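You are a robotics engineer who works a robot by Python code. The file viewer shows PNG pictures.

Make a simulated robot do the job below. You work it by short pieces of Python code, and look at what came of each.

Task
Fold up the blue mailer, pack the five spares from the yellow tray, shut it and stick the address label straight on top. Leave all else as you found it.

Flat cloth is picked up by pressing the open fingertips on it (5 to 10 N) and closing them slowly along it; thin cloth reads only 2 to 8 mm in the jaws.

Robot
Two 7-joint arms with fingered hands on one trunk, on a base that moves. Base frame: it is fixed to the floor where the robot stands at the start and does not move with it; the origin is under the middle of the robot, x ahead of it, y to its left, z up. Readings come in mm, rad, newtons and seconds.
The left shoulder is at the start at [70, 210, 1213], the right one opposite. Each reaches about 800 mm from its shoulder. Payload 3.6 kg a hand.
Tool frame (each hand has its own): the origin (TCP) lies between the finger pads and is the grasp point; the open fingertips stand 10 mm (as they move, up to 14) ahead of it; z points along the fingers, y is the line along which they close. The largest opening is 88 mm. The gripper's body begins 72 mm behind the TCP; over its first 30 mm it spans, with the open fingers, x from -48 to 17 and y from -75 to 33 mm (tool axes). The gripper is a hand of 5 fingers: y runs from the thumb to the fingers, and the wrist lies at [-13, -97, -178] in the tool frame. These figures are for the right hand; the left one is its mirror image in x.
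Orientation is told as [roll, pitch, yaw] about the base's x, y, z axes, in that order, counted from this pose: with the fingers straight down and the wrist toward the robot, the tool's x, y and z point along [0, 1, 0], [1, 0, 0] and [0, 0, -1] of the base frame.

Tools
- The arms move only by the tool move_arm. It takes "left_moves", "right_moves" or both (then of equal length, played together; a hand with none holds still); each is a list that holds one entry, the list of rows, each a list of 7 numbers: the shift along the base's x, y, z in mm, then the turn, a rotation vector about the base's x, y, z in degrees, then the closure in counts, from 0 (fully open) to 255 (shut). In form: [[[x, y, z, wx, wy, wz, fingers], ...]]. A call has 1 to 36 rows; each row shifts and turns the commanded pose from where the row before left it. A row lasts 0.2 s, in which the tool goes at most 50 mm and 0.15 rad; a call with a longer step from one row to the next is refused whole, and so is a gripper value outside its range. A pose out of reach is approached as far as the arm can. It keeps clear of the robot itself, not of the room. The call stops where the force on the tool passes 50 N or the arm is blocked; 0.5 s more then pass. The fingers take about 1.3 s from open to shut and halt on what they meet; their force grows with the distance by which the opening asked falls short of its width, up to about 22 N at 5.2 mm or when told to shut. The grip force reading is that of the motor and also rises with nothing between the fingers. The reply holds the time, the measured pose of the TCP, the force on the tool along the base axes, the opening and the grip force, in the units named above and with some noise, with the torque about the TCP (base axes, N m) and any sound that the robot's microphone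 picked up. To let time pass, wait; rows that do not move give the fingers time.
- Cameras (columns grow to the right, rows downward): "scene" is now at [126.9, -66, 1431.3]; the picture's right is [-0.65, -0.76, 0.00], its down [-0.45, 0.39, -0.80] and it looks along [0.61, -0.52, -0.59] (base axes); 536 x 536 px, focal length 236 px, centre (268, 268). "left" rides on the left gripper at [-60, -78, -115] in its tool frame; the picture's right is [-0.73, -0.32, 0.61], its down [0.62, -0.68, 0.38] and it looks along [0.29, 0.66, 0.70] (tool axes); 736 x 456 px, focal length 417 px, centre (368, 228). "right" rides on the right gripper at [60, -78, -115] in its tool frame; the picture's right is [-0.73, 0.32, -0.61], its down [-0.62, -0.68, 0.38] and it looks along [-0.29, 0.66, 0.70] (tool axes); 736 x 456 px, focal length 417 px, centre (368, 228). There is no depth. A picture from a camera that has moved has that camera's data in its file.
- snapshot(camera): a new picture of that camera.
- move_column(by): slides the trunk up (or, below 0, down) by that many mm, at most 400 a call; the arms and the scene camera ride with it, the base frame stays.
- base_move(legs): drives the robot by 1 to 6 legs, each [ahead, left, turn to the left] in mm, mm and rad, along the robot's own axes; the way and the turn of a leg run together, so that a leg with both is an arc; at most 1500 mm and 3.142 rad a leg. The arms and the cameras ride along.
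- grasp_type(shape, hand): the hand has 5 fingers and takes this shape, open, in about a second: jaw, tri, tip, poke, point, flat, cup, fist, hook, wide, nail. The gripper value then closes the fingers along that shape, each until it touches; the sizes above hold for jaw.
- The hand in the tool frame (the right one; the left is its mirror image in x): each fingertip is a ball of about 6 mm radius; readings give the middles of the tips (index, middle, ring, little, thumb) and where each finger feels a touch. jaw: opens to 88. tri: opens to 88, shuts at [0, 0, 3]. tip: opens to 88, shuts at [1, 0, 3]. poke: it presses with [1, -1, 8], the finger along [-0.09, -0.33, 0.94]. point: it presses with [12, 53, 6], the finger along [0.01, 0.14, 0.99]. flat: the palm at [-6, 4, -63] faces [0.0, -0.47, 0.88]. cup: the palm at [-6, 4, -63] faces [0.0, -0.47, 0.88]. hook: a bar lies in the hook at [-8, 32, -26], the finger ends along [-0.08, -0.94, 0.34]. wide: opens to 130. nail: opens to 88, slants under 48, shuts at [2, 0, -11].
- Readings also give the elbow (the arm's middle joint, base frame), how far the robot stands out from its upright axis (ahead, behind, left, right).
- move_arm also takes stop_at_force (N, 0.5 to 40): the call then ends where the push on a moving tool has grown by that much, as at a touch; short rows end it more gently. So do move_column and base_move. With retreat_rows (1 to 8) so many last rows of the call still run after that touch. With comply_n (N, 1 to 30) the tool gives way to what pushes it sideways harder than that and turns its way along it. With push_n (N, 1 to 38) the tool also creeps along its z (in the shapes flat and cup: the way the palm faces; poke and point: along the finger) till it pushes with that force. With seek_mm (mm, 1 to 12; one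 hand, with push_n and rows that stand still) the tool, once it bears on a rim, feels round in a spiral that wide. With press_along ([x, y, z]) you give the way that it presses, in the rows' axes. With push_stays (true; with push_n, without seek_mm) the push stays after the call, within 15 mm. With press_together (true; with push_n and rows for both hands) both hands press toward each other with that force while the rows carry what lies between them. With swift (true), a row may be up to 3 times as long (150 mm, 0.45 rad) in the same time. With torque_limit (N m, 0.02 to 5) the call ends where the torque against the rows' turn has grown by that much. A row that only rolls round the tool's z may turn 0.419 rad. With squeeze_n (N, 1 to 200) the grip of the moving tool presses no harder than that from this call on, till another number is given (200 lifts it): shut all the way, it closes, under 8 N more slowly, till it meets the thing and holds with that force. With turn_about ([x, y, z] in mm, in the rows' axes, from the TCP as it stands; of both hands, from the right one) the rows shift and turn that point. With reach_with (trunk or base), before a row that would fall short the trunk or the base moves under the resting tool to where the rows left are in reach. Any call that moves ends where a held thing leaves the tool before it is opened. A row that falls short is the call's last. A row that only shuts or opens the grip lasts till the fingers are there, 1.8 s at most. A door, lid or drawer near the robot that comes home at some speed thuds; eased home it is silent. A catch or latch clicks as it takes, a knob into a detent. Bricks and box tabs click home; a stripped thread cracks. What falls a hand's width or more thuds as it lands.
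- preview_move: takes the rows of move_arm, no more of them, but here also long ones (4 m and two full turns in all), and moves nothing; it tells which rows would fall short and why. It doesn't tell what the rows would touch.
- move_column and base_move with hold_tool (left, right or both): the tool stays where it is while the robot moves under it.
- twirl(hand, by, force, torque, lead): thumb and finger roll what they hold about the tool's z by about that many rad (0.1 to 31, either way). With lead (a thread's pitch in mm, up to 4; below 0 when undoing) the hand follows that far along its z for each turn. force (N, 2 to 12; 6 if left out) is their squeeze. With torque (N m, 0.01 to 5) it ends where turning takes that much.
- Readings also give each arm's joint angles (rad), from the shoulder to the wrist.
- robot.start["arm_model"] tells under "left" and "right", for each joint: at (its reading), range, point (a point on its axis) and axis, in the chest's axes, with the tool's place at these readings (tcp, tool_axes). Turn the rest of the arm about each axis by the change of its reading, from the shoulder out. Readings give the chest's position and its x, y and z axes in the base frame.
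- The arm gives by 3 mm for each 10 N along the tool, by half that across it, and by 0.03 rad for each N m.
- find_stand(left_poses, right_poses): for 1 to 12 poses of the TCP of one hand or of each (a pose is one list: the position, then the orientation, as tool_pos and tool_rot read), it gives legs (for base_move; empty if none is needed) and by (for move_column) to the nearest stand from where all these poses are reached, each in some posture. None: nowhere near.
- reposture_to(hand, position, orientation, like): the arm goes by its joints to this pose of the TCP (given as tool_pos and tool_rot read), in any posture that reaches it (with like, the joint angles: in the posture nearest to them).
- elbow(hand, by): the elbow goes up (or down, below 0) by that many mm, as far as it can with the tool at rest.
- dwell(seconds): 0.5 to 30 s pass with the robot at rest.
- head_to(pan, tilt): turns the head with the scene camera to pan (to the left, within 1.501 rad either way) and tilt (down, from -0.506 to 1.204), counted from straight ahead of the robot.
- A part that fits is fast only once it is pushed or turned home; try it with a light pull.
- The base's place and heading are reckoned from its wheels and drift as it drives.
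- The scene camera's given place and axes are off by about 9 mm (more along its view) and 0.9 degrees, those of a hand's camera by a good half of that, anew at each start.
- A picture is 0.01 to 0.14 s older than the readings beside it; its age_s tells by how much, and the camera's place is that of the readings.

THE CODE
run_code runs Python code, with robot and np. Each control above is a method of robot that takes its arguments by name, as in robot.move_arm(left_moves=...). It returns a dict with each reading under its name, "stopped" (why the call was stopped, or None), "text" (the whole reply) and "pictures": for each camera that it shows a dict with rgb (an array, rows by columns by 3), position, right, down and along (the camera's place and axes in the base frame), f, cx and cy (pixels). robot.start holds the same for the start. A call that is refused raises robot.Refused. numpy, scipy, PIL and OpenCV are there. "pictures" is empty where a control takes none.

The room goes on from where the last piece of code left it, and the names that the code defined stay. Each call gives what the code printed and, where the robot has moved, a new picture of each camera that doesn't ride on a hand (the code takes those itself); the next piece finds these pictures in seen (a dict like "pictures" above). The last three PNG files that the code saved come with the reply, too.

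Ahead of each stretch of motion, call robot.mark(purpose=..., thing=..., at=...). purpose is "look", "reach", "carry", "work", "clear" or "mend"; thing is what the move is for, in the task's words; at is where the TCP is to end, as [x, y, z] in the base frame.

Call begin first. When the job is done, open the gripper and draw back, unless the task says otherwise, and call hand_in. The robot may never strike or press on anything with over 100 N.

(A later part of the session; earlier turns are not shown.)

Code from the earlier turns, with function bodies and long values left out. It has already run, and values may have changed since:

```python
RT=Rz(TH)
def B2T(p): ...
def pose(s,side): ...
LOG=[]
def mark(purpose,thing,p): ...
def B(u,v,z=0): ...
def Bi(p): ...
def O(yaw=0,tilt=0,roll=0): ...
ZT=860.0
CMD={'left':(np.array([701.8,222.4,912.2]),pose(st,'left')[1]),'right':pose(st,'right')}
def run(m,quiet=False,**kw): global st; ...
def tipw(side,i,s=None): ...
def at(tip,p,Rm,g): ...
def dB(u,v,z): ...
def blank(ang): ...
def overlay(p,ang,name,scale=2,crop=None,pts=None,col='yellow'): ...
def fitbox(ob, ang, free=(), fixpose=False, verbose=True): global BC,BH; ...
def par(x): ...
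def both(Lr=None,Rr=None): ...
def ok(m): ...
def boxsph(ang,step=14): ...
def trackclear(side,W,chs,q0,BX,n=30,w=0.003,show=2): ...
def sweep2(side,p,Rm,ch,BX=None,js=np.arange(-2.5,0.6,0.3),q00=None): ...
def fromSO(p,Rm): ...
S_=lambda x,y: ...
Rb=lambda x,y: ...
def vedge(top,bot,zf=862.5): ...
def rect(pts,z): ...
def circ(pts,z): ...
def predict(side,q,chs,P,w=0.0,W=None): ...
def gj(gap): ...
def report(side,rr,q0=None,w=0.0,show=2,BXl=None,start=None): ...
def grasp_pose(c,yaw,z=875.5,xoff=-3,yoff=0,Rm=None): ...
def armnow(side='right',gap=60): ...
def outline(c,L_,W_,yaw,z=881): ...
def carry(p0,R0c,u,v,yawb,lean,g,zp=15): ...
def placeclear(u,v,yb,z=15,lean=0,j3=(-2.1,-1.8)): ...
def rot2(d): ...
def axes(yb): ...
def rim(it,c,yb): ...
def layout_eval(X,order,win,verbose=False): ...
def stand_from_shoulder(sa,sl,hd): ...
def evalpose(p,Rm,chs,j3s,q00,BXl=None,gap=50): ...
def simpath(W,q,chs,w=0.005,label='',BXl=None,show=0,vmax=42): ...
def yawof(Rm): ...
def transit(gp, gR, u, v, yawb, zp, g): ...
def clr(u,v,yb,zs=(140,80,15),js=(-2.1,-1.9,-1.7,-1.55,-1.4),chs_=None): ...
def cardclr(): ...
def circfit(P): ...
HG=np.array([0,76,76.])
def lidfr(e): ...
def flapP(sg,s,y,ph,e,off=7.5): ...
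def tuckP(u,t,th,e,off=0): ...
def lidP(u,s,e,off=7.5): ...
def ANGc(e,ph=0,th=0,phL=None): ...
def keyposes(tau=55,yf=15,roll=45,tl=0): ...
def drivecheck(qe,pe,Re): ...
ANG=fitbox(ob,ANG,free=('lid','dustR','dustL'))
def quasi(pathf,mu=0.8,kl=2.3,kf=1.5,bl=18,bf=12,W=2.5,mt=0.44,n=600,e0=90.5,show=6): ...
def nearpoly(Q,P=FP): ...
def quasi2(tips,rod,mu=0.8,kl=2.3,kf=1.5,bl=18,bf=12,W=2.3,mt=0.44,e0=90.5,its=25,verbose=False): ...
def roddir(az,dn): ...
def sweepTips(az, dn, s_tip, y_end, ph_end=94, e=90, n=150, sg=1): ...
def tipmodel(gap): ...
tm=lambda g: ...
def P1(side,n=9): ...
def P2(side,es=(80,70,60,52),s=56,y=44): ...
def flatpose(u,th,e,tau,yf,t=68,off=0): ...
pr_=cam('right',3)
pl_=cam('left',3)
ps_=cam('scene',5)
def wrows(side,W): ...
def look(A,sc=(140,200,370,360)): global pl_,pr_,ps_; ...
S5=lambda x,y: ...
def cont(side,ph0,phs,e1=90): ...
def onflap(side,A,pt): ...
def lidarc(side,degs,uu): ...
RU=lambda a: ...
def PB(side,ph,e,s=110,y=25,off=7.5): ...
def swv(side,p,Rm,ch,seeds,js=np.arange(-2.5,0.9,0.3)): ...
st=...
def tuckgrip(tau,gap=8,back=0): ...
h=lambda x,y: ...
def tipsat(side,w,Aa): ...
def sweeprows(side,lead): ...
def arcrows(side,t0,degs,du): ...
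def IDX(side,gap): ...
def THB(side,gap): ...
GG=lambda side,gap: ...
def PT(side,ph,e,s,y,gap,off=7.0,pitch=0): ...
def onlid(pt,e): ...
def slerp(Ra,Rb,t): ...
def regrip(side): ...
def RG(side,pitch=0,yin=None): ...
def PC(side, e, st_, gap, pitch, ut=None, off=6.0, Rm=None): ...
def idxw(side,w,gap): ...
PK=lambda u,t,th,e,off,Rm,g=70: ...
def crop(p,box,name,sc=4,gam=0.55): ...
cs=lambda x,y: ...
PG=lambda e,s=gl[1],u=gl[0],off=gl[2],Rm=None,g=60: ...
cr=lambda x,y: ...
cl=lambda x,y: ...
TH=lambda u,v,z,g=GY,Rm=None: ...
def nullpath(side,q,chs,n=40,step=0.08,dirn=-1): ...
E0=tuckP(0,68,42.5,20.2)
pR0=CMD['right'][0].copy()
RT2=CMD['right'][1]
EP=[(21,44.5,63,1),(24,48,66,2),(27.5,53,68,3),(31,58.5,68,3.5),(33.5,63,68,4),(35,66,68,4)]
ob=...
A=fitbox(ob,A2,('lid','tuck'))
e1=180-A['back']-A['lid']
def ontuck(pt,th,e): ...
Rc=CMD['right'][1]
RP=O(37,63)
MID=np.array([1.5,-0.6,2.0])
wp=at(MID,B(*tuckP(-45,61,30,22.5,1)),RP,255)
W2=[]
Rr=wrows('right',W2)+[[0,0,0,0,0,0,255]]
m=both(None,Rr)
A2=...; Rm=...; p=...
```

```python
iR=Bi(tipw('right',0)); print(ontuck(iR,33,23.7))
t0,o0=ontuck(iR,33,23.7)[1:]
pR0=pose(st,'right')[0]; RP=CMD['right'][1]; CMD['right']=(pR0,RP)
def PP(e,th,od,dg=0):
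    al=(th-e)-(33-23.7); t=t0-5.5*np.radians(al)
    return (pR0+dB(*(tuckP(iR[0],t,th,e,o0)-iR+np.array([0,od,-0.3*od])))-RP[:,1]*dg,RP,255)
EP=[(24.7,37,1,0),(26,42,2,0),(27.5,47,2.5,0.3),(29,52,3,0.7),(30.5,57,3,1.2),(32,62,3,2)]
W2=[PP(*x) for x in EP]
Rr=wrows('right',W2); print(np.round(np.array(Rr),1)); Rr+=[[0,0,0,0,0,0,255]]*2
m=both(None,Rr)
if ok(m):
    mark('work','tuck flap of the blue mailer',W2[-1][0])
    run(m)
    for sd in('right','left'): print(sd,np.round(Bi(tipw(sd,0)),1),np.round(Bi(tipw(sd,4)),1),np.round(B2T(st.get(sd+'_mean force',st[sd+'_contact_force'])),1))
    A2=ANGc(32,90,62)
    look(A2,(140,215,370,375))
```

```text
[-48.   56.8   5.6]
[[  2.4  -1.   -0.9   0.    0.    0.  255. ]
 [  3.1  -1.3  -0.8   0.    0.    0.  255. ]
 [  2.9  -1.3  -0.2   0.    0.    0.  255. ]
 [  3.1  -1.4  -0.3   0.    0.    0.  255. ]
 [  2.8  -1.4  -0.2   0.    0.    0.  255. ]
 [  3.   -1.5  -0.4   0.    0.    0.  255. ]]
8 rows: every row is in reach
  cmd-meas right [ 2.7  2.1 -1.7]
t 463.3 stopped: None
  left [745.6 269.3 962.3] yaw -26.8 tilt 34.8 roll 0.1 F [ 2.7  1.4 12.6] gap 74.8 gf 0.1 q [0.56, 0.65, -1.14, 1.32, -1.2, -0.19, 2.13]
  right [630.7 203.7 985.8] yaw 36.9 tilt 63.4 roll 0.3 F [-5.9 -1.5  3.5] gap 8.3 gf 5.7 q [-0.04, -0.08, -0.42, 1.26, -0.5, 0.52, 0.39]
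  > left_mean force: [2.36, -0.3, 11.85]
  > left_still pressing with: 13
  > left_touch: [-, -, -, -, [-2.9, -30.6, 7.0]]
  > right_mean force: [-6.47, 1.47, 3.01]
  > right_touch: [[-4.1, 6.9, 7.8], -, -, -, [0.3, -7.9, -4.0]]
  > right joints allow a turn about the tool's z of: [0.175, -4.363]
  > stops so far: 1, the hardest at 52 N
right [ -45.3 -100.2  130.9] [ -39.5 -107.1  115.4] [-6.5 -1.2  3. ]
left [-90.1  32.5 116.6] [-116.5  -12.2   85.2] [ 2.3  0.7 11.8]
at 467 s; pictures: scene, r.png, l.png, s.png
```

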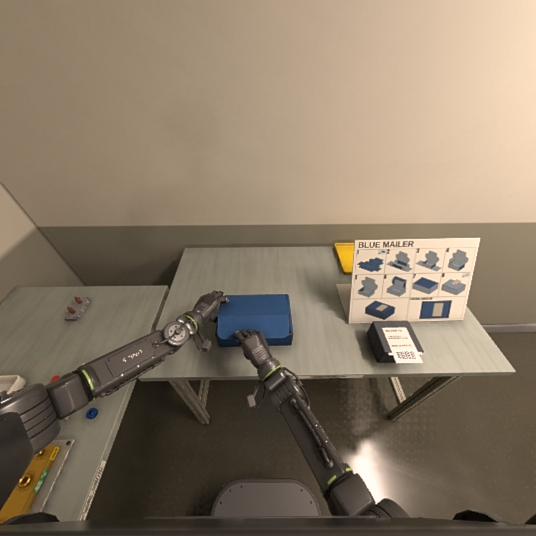

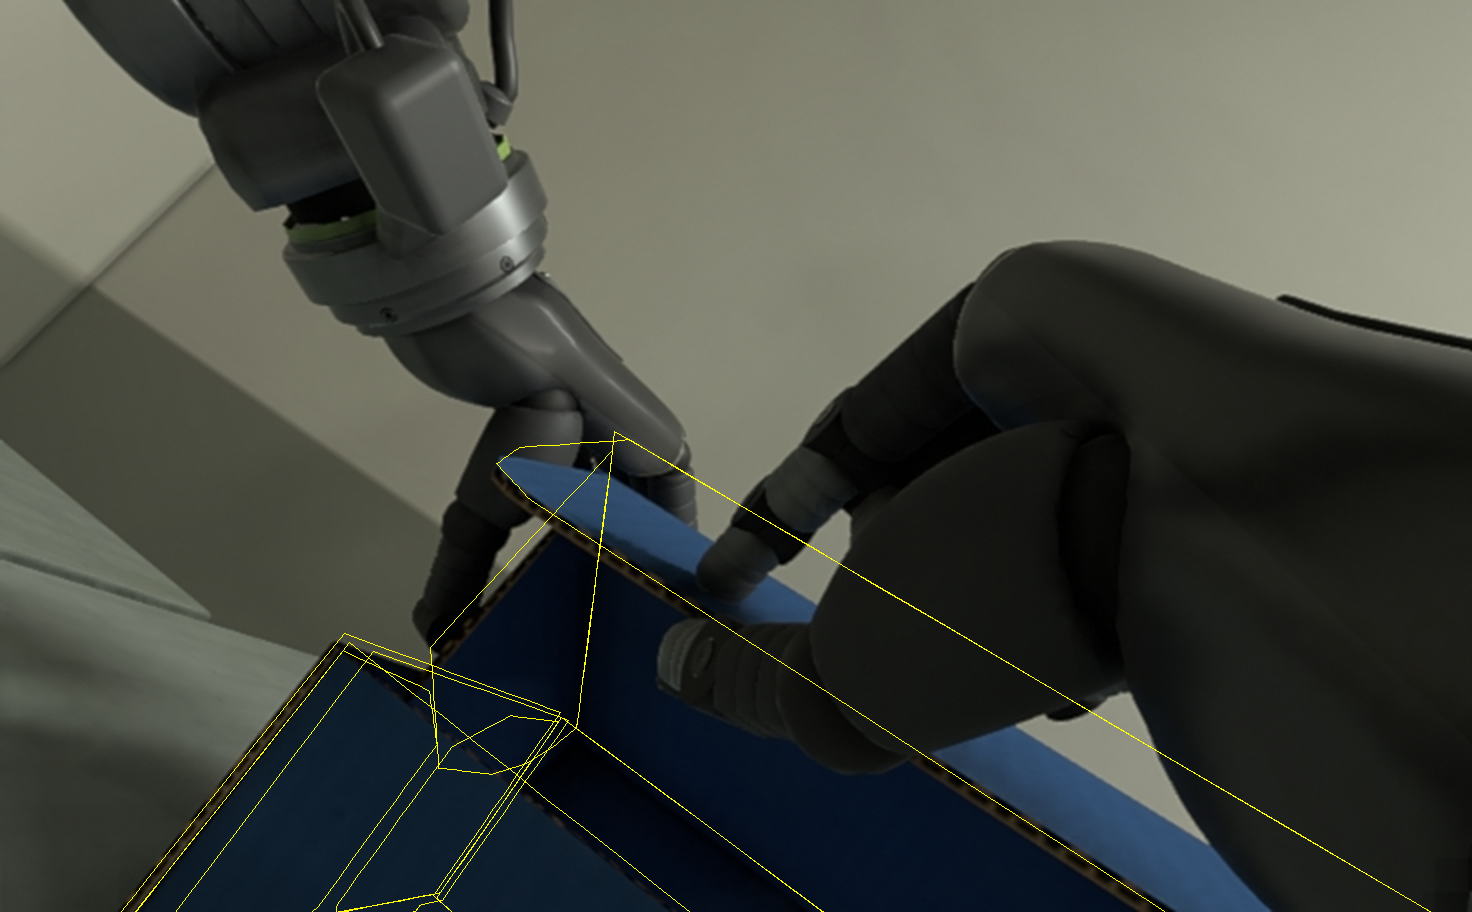

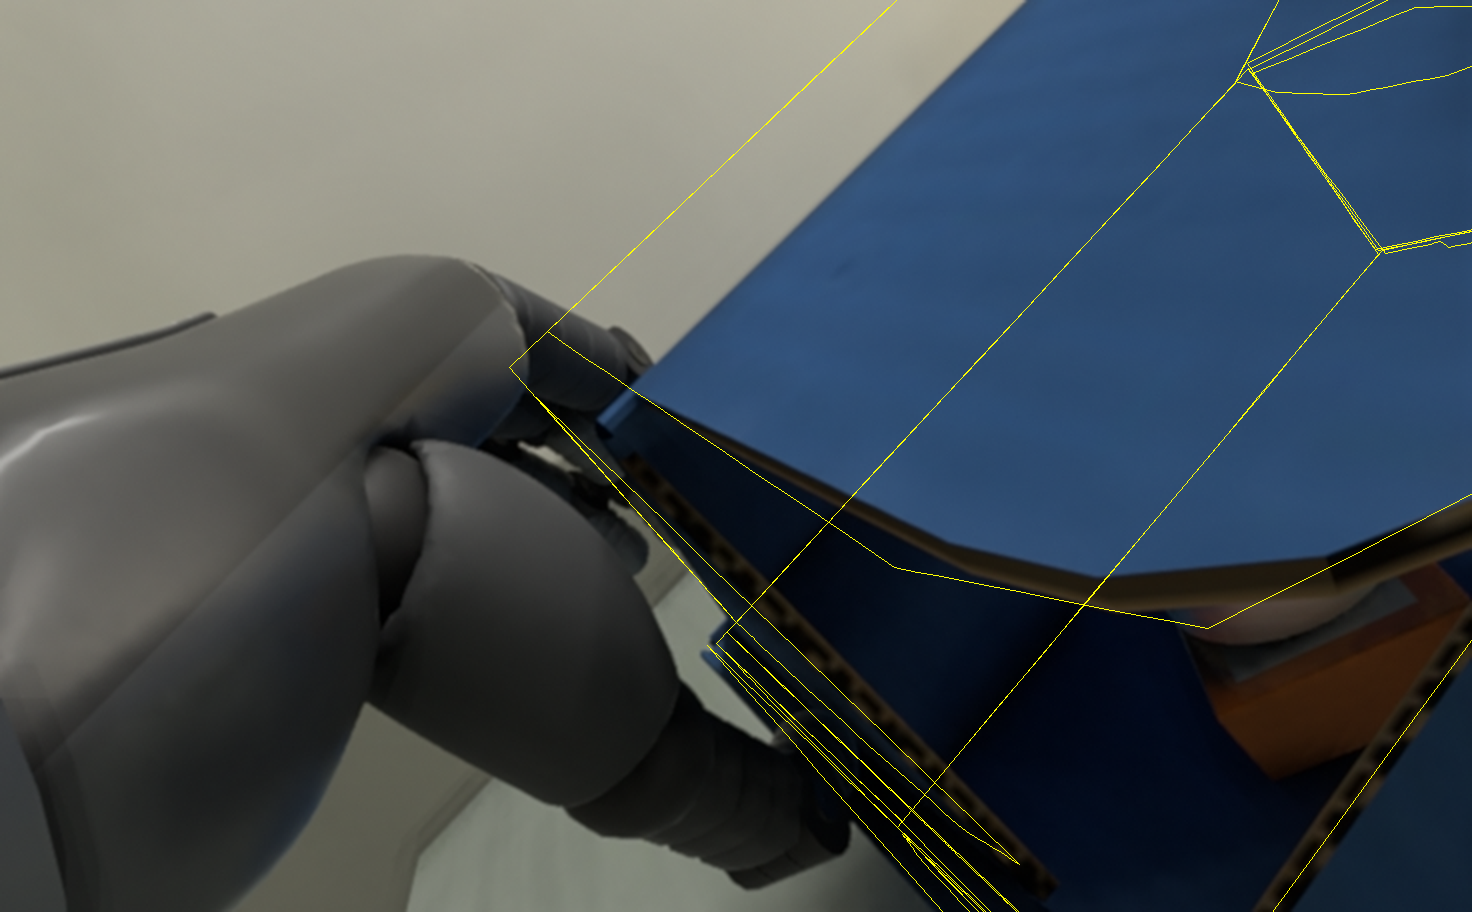

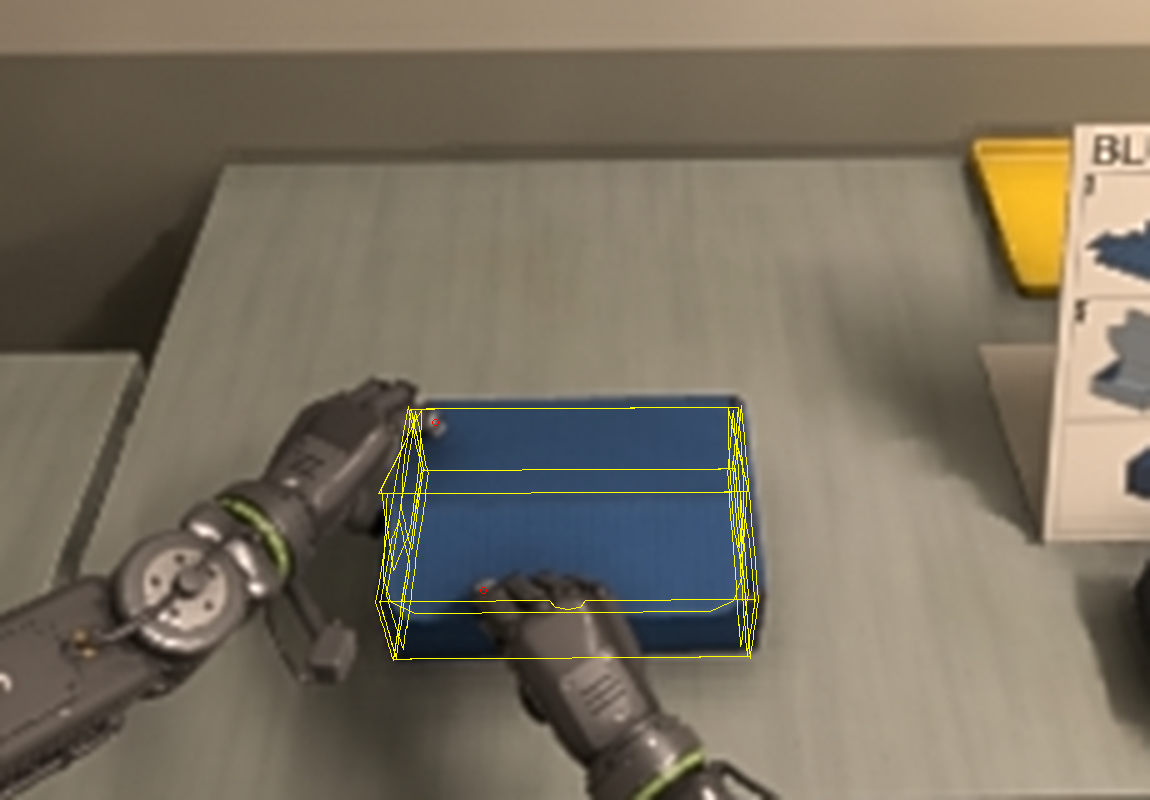

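```python
A2=ANGc(27,90,50)
ob=[(pr_,('front',8),h(341,644)),(pr_,('tuck',6),h(497,470)),
    (pl_,('lid',3),h(603,428)),(pl_,('tuck',0),h(640,396)),(pl_,('tuck',7),h(960,556)),(pl_,(-120,77,77),h(701,655)),(pl_,('dustL',6),h(630,459)),
    (ps_,('back',2),S5(741,396)),(ps_,('back',3),S5(409,402)),(ps_,('front',1),S5(755,650)),(ps_,('front',0),S5(394,657))]
A=fitbox(ob,A2,('lid','tuck')); ANG.update(A); e1=180-A['back']-A['lid']
def moments(s,th,e):
    p,Rm=pose(s,'right'); F=-RT.T@np.array(s.get('right_mean force',s['right_contact_force'])); Tq=-1000*RT.T@np.array(s['right_wrist_torque']); uh=dB(1,0,0)
    return [round(float((np.cross(p-B(*c),F)+Tq)@uh)) for c in (tuckP(0,0,th,e),HG)],round(float(Tq@uh))
print('e',e1,moments(st,A['tuck'],e1),[np.round(ontuck(Bi(tipw('right',i)),A['tuck'],e1),1) for i in(0,4)])
p,Rm=pose(st,'right'); print([np.round(ontuck(Bi(p+Rm@np.array(x)),A['tuck'],e1),1) for x in st['right_touch'] if x is not None])
p,Rm=pose(st,'left'); print([np.round(Bi(p+Rm@np.array(x)),1) for x in st['left_touch'] if x is not None],np.round(onlid(Bi(tipw('left',0)),e1),1))
overlay(pr_,A,'r.png',2); overlay(pl_,A,'l.png',2); overlay(ps_,A,'s.png',8,(180,270,330,390))
```

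```text
BC [743.6 161.  860. ] BH 0.4 {'front': 90, 'back': 90.2, 'earBR': 90, 'earFR': 90, 'outR': 90, 'inR': 180, 'lid': 62.6, 'earBL': 90, 'earFL': 90, 'outL': 90, 'inL': 180, 'dustR': 90, 'dustL': 90, 'tuck': 44.3} res [15.6  4.8  3.2 -9.3 -0.2  2.3 -1.1  0.8  1.2  0.2  0.4 -8.  -6.1 -2.6 -0.7  0.9  1.9 -0.2 -2.3 -2.   2.8 -3. ]
e 27.199999999999996 ([176, 130], -112) [array([-47.5,  53.4,   3.1]), array([-41.8,  64.6,  -9.7])]
[array([-46.2,  48.8,  -0.9]), array([-39.4,  66.9,  -3.6])]
[array([-115.3,  -17.3,   79.1])] [-91.5  63.5  13. ]
at 467 s; pictures: r.png, l.png, s.png
```

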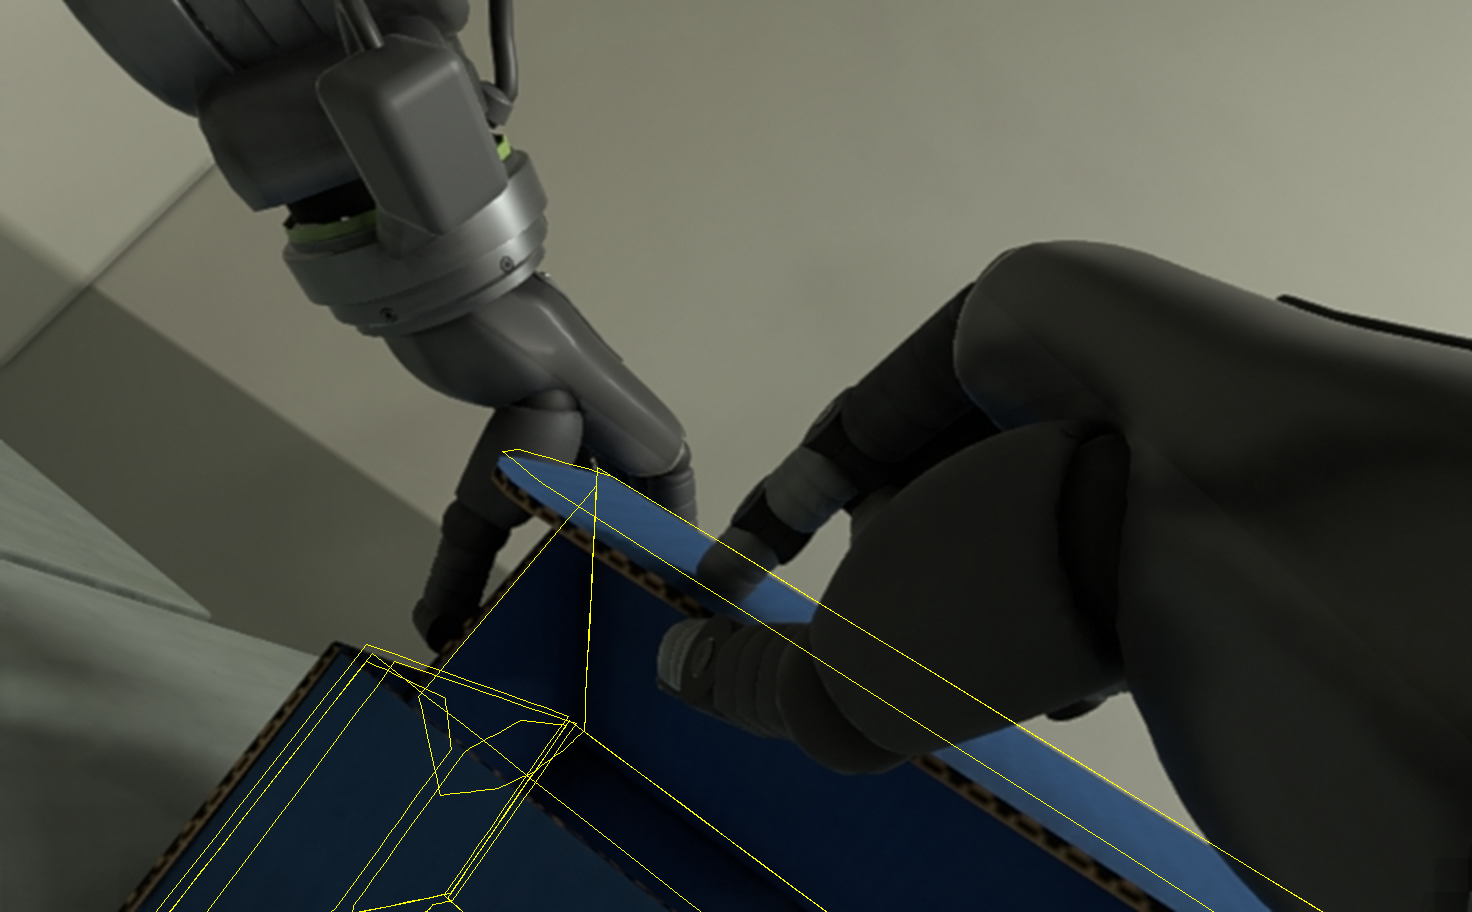

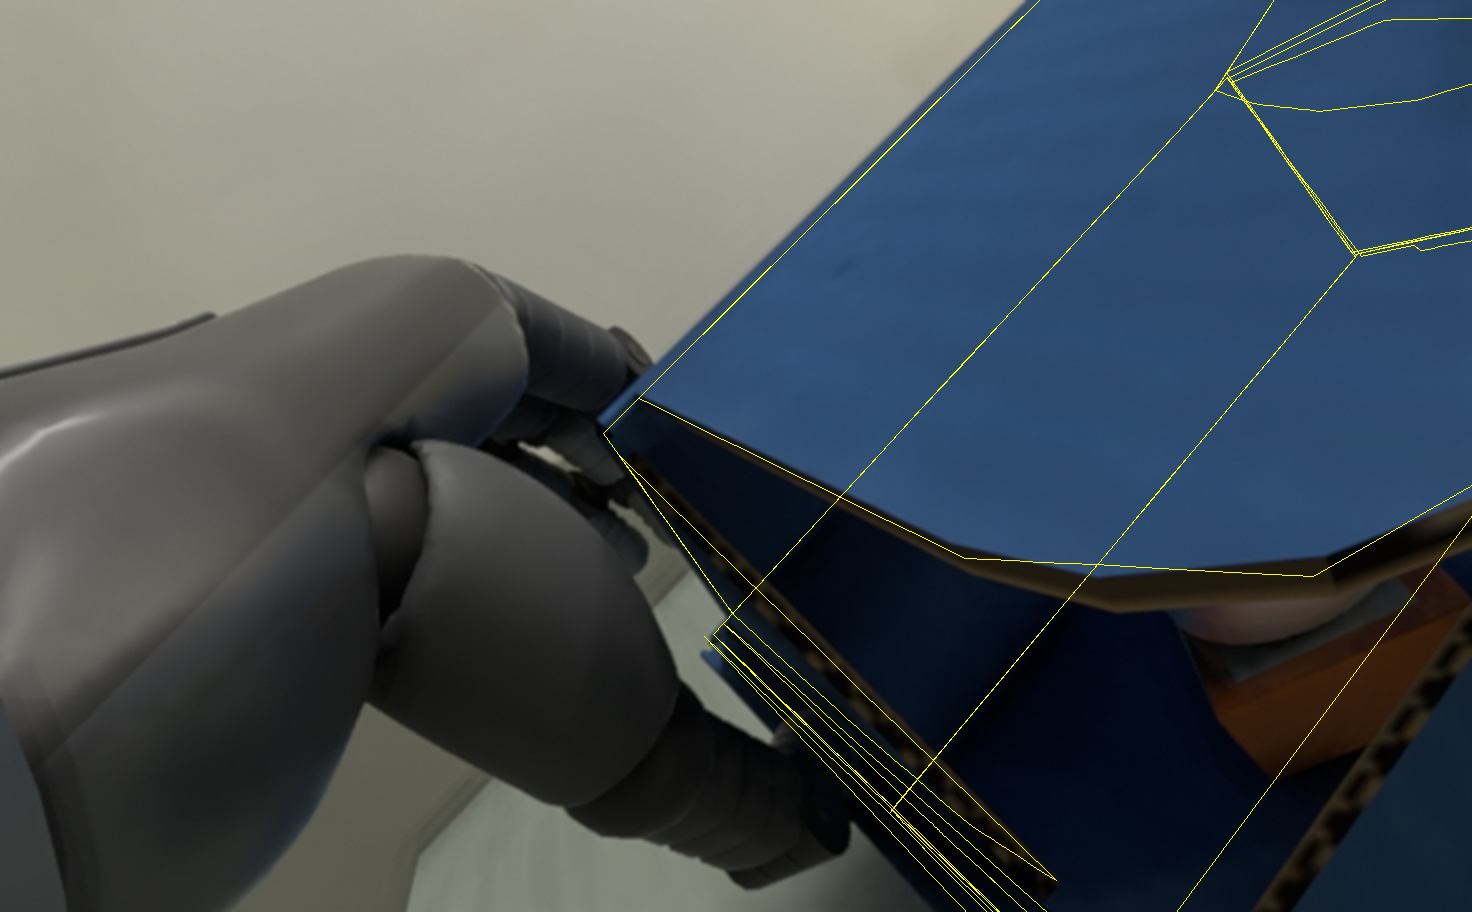

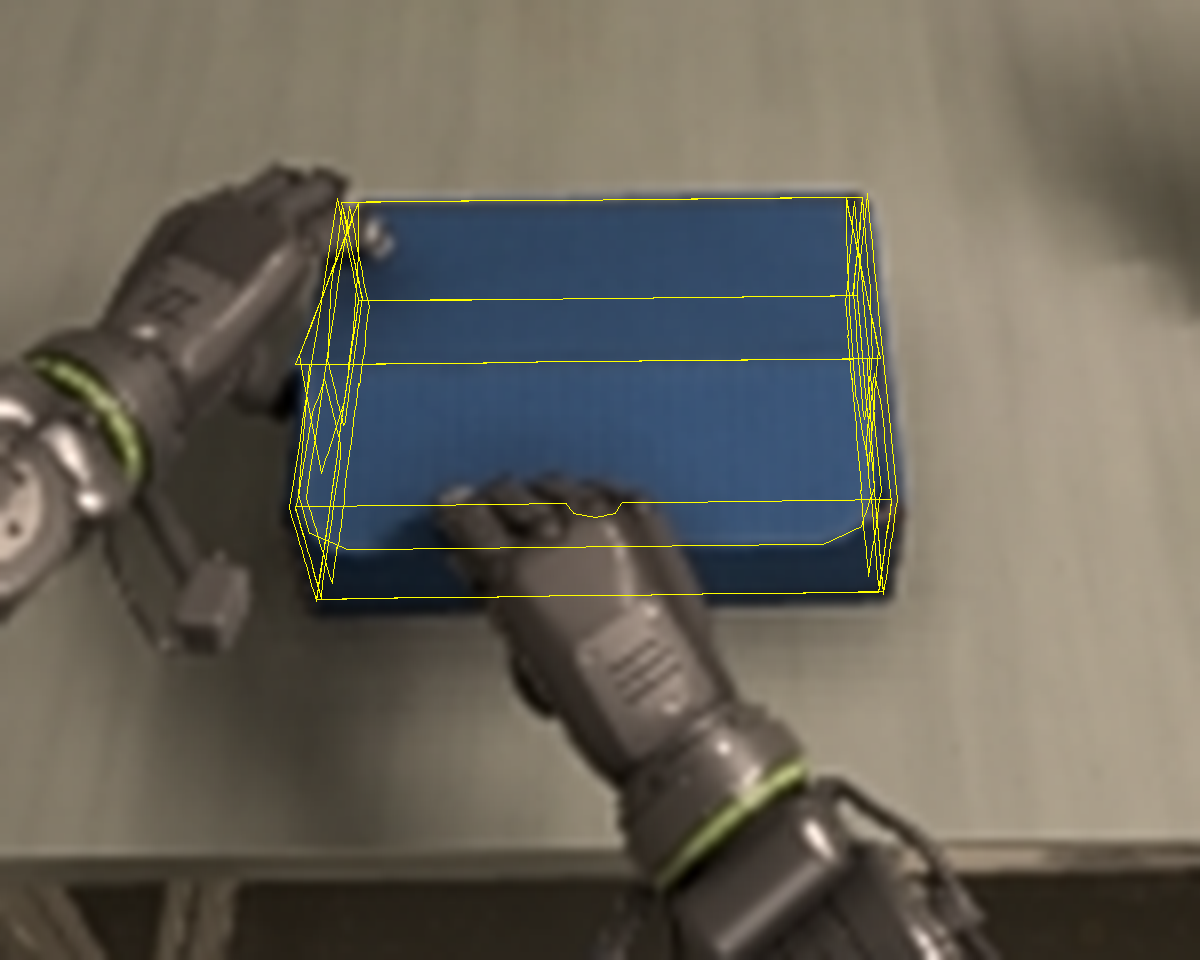

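```python
BC=np.array([735.9,162.6,ZT]); BH=0.0
A2=ANGc(27,90,50); A2['back']=86; A2['lid']=180-86-27
ob=[(pr_,('front',8),h(341,644)),(pr_,('tuck',6),h(497,470)),(pr_,('lid',3),h(600,472)),
    (pl_,('lid',3),h(603,428)),(pl_,('tuck',0),h(640,396)),(pl_,('tuck',7),h(960,556)),(pl_,(-120,77,77),h(701,655)),(pl_,('dustL',6),h(630,459)),(pl_,('back',3),h(712,634)),
    (ps_,('back',2),S5(741,396)),(ps_,('back',3),S5(409,402)),(ps_,('front',1),S5(755,650)),(ps_,('front',0),S5(394,657))]
A=fitbox(ob,A2,('lid','tuck','back')); e1=180-A['back']-A['lid']
HG=blank(A)['lid'][0]*np.array([0,1,1]); print(HG)
print('e',e1,moments(st,A['tuck'],e1),[np.round(ontuck(Bi(tipw('right',i)),A['tuck'],e1),1) for i in(0,4)])
p,Rm=pose(st,'right'); print([np.round(ontuck(Bi(p+Rm@np.array(x)),A['tuck'],e1),1) for x in st['right_touch'] if x is not None])
overlay(pr_,A,'r.png',2); crop(pl_,(270,170,560,456),'l.png',4,0.45); crop(ps_,(190,280,320,380),'s.png',10,0.7)
```

```text
BC [732.2 161.  860. ] BH 1.1 {'front': 90, 'back': 78.9, 'earBR': 90, 'earFR': 90, 'outR': 90, 'inR': 180, 'lid': 73.4, 'earBL': 90, 'earFL': 90, 'outL': 90, 'inL': 180, 'dustR': 90, 'dustL': 90, 'tuck': 46.6} res [ 1.7  0.6  5.1 -0.5  0.6  0.1  0.6  1.8 -0.9  0.9  0.4  0.3  4.6 -0.7 -5.6 -2.9  0.1  2.4 -1.5 -0.6  1.5 -0.6 -1.4  3.6  2.3  4.1]
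[-0.  90.4 74.6]
e 27.69999999999999 ([183, 128], -113) [array([-48.6,  56.1,   6. ]), array([-42.9,  67.8,  -6.4])]
[array([-47.1,  51.7,   1.9]), array([-40.6,  69.9,  -0.2])]
at 467 s; pictures: r.png, l.png, s.png
```

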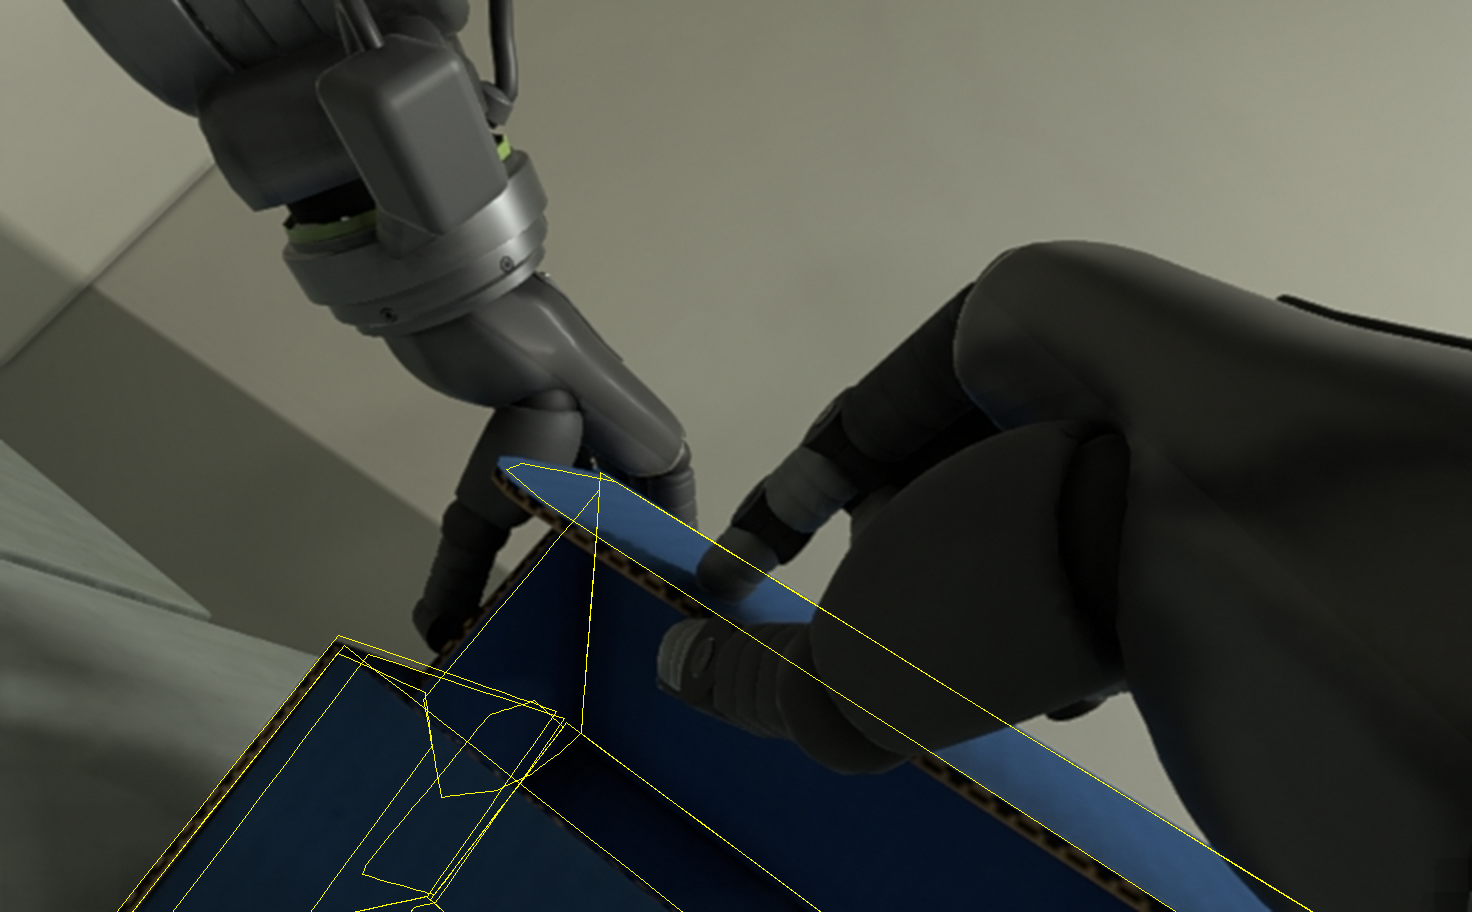

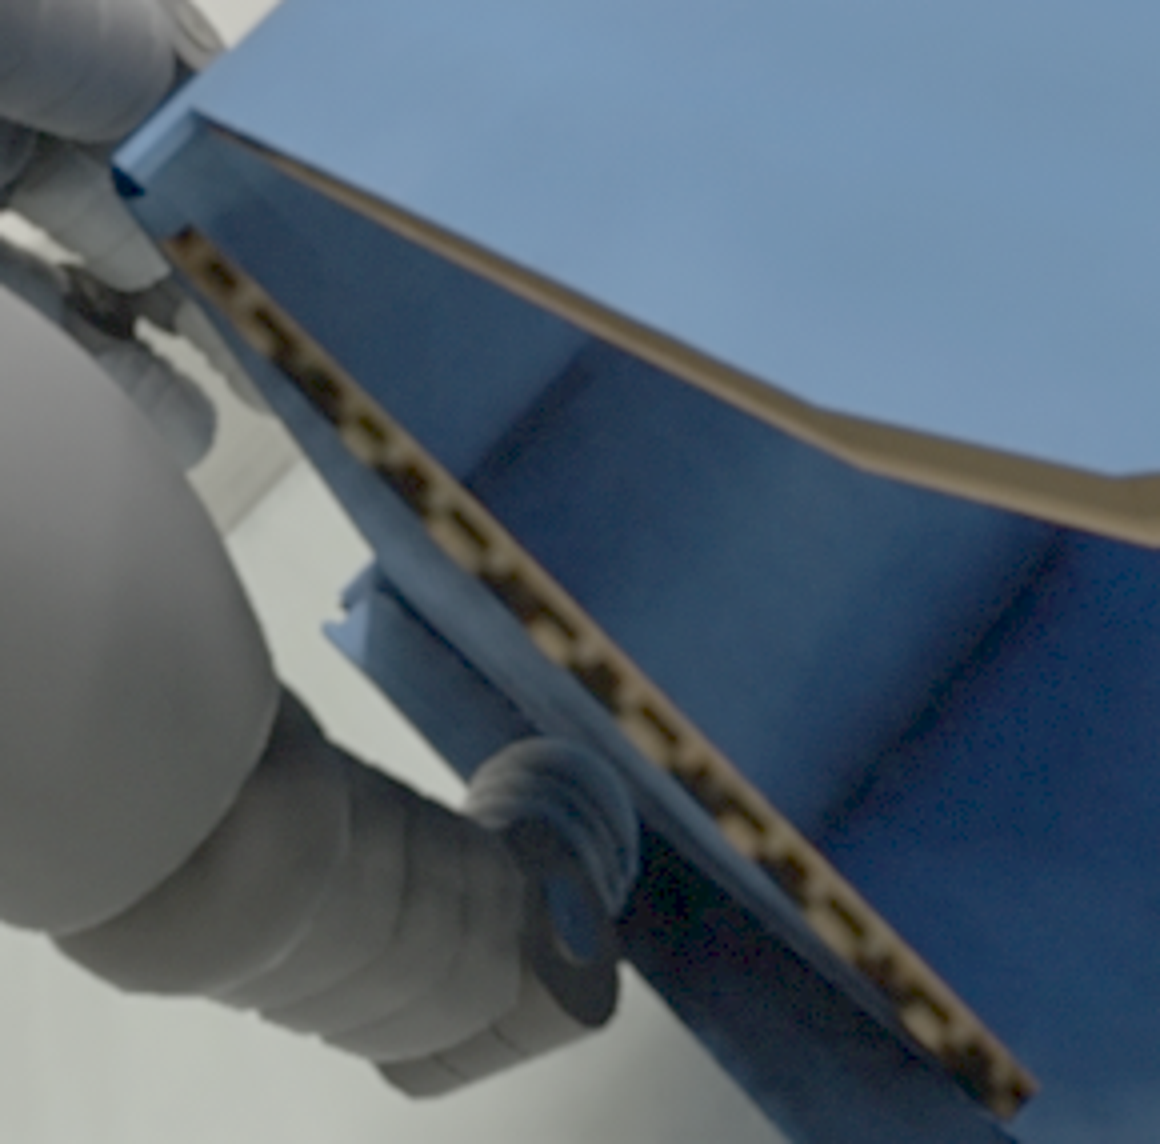

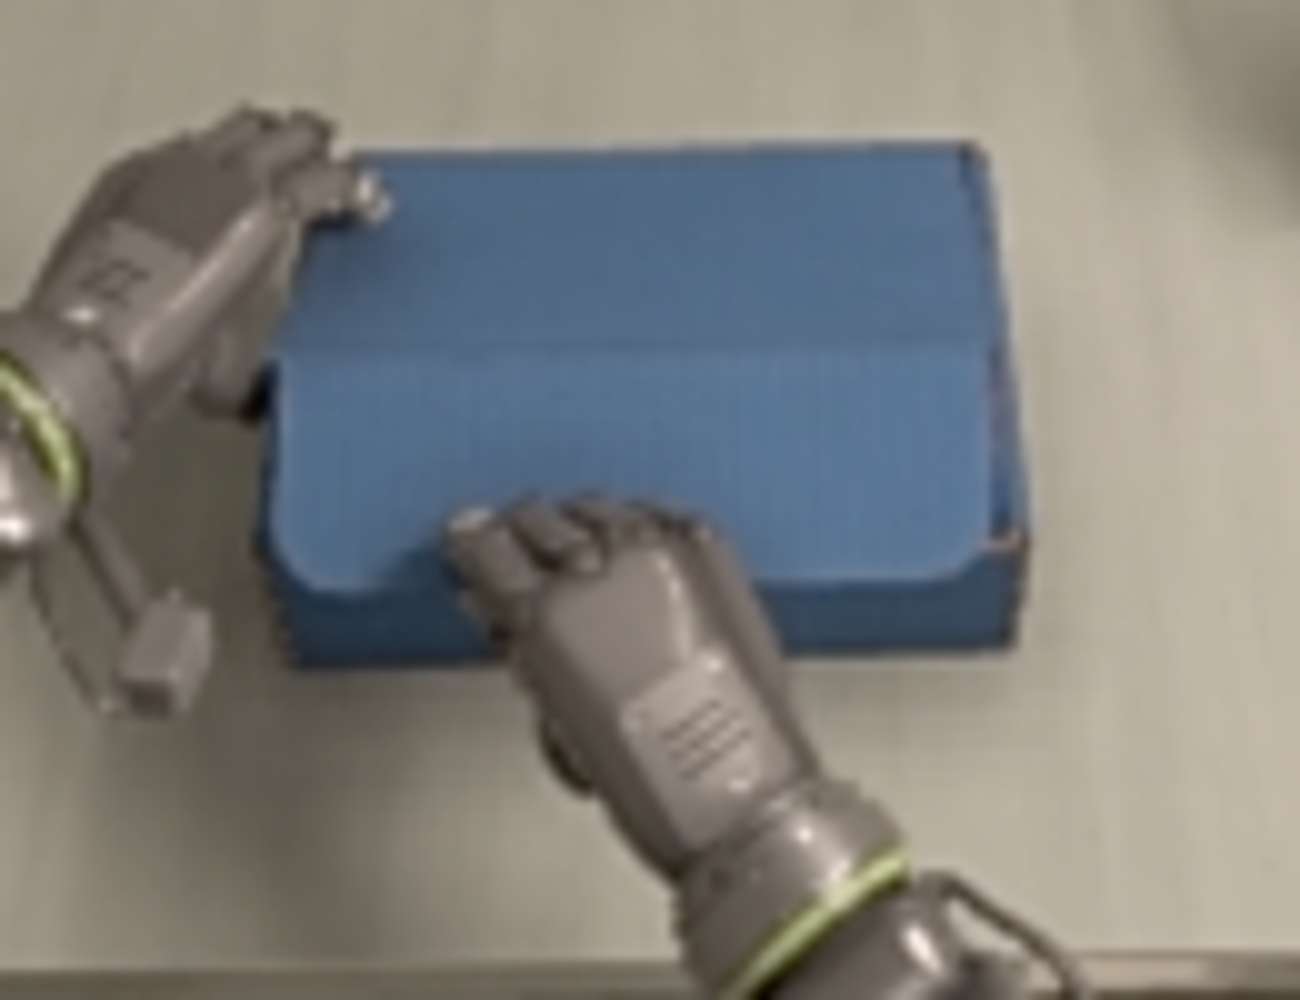

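```python
ANG.update(A); th0=A['tuck']
iR=Bi(tipw('right',0)); t0,o0=ontuck(iR,th0,e1)[1:]; pC=CMD['right'][0].copy()
def PP(e,th,od,dg=0):
    al=(th-e)-(th0-e1); t=t0-5.5*np.radians(al)
    return (pC+dB(*(tuckP(iR[0],t,th,e,o0)-iR+np.array([0,od,0])))-RP[:,1]*dg,RP,255)
EP=[(27.4,50,-0.5,0.3),(27.2,55,-1,0.7),(27.2,60,-1,1.2),(27.3,65,-1,1.7),(27.6,70,-1,2.2),(28,74,-1,2.5)]
W2=[PP(*x) for x in EP]
Rr=wrows('right',W2); print(np.round(np.array(Rr),1)); Rr+=[[0,0,0,0,0,0,255]]*2
m=both(None,Rr)
if ok(m):
    mark('work','tuck flap of the blue mailer',W2[-1][0])
    run(m,squeeze_n=4)
    for sd in('right','left'): print(sd,np.round(Bi(tipw(sd,0)),1),np.round(Bi(tipw(sd,4)),1),np.round(B2T(st.get(sd+'_mean force',st[sd+'_contact_force'])),1))
    A2=ANGc(28,90,74); print(moments(st,74,28))
    look(A2,(140,215,370,375))
```

```text
[[  0.2  -0.2  -4.3   0.    0.    0.  255. ]
 [  1.1  -0.6  -5.4   0.    0.    0.  255. ]
 [  2.   -1.   -4.6   0.    0.    0.  255. ]
 [  2.3  -1.1  -4.1   0.    0.    0.  255. ]
 [  2.7  -1.3  -3.2   0.    0.    0.  255. ]
 [  2.5  -1.1  -1.8   0.    0.    0.  255. ]]
8 rows: every row is in reach
  cmd-meas right [ 4.1  1.7 -1.4]
t 471.6 stopped: None
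  left [746.  269.3 959.6] yaw -26.8 tilt 34.8 roll 0.1 F [ 2.8  0.8 11.9] gap 74.7 gf 0.0 q [0.56, 0.65, -1.14, 1.31, -1.2, -0.19, 2.13]
  right [641.2 203.6 962.1] yaw 36.8 tilt 63.4 roll 0.4 F [-8.  -1.2  2.7] gap 9.1 gf 4.0 q [0.06, -0.05, -0.5, 1.09, -0.26, 0.6, 0.23]
  > left_mean force: [2.53, -0.57, 12.31]
  > left_still pressing with: 13
  > left_touch: [-, -, -, -, [-1.3, -31.3, 4.5]]
  > right_mean force: [-7.92, 1.73, 2.47]
  > right_touch: [[-3.0, 7.9, 7.4], -, -, -, [-0.8, -11.9, 1.8]]
  > right joints allow a turn about the tool's z of: [0.175, -2.094]
  > stops so far: 1, the hardest at 52 N
right [-48.7 -86.4 106.9] [-40.9 -92.9  86.9] [-8.  -1.5  2.5]
left [-91.   38.3 113.9] [-118.7   -4.8   83.7] [ 2.5  0.5 12.3]
([292, 60], -167)
at 475 s; pictures: scene, r.png, l.png, s.png
```

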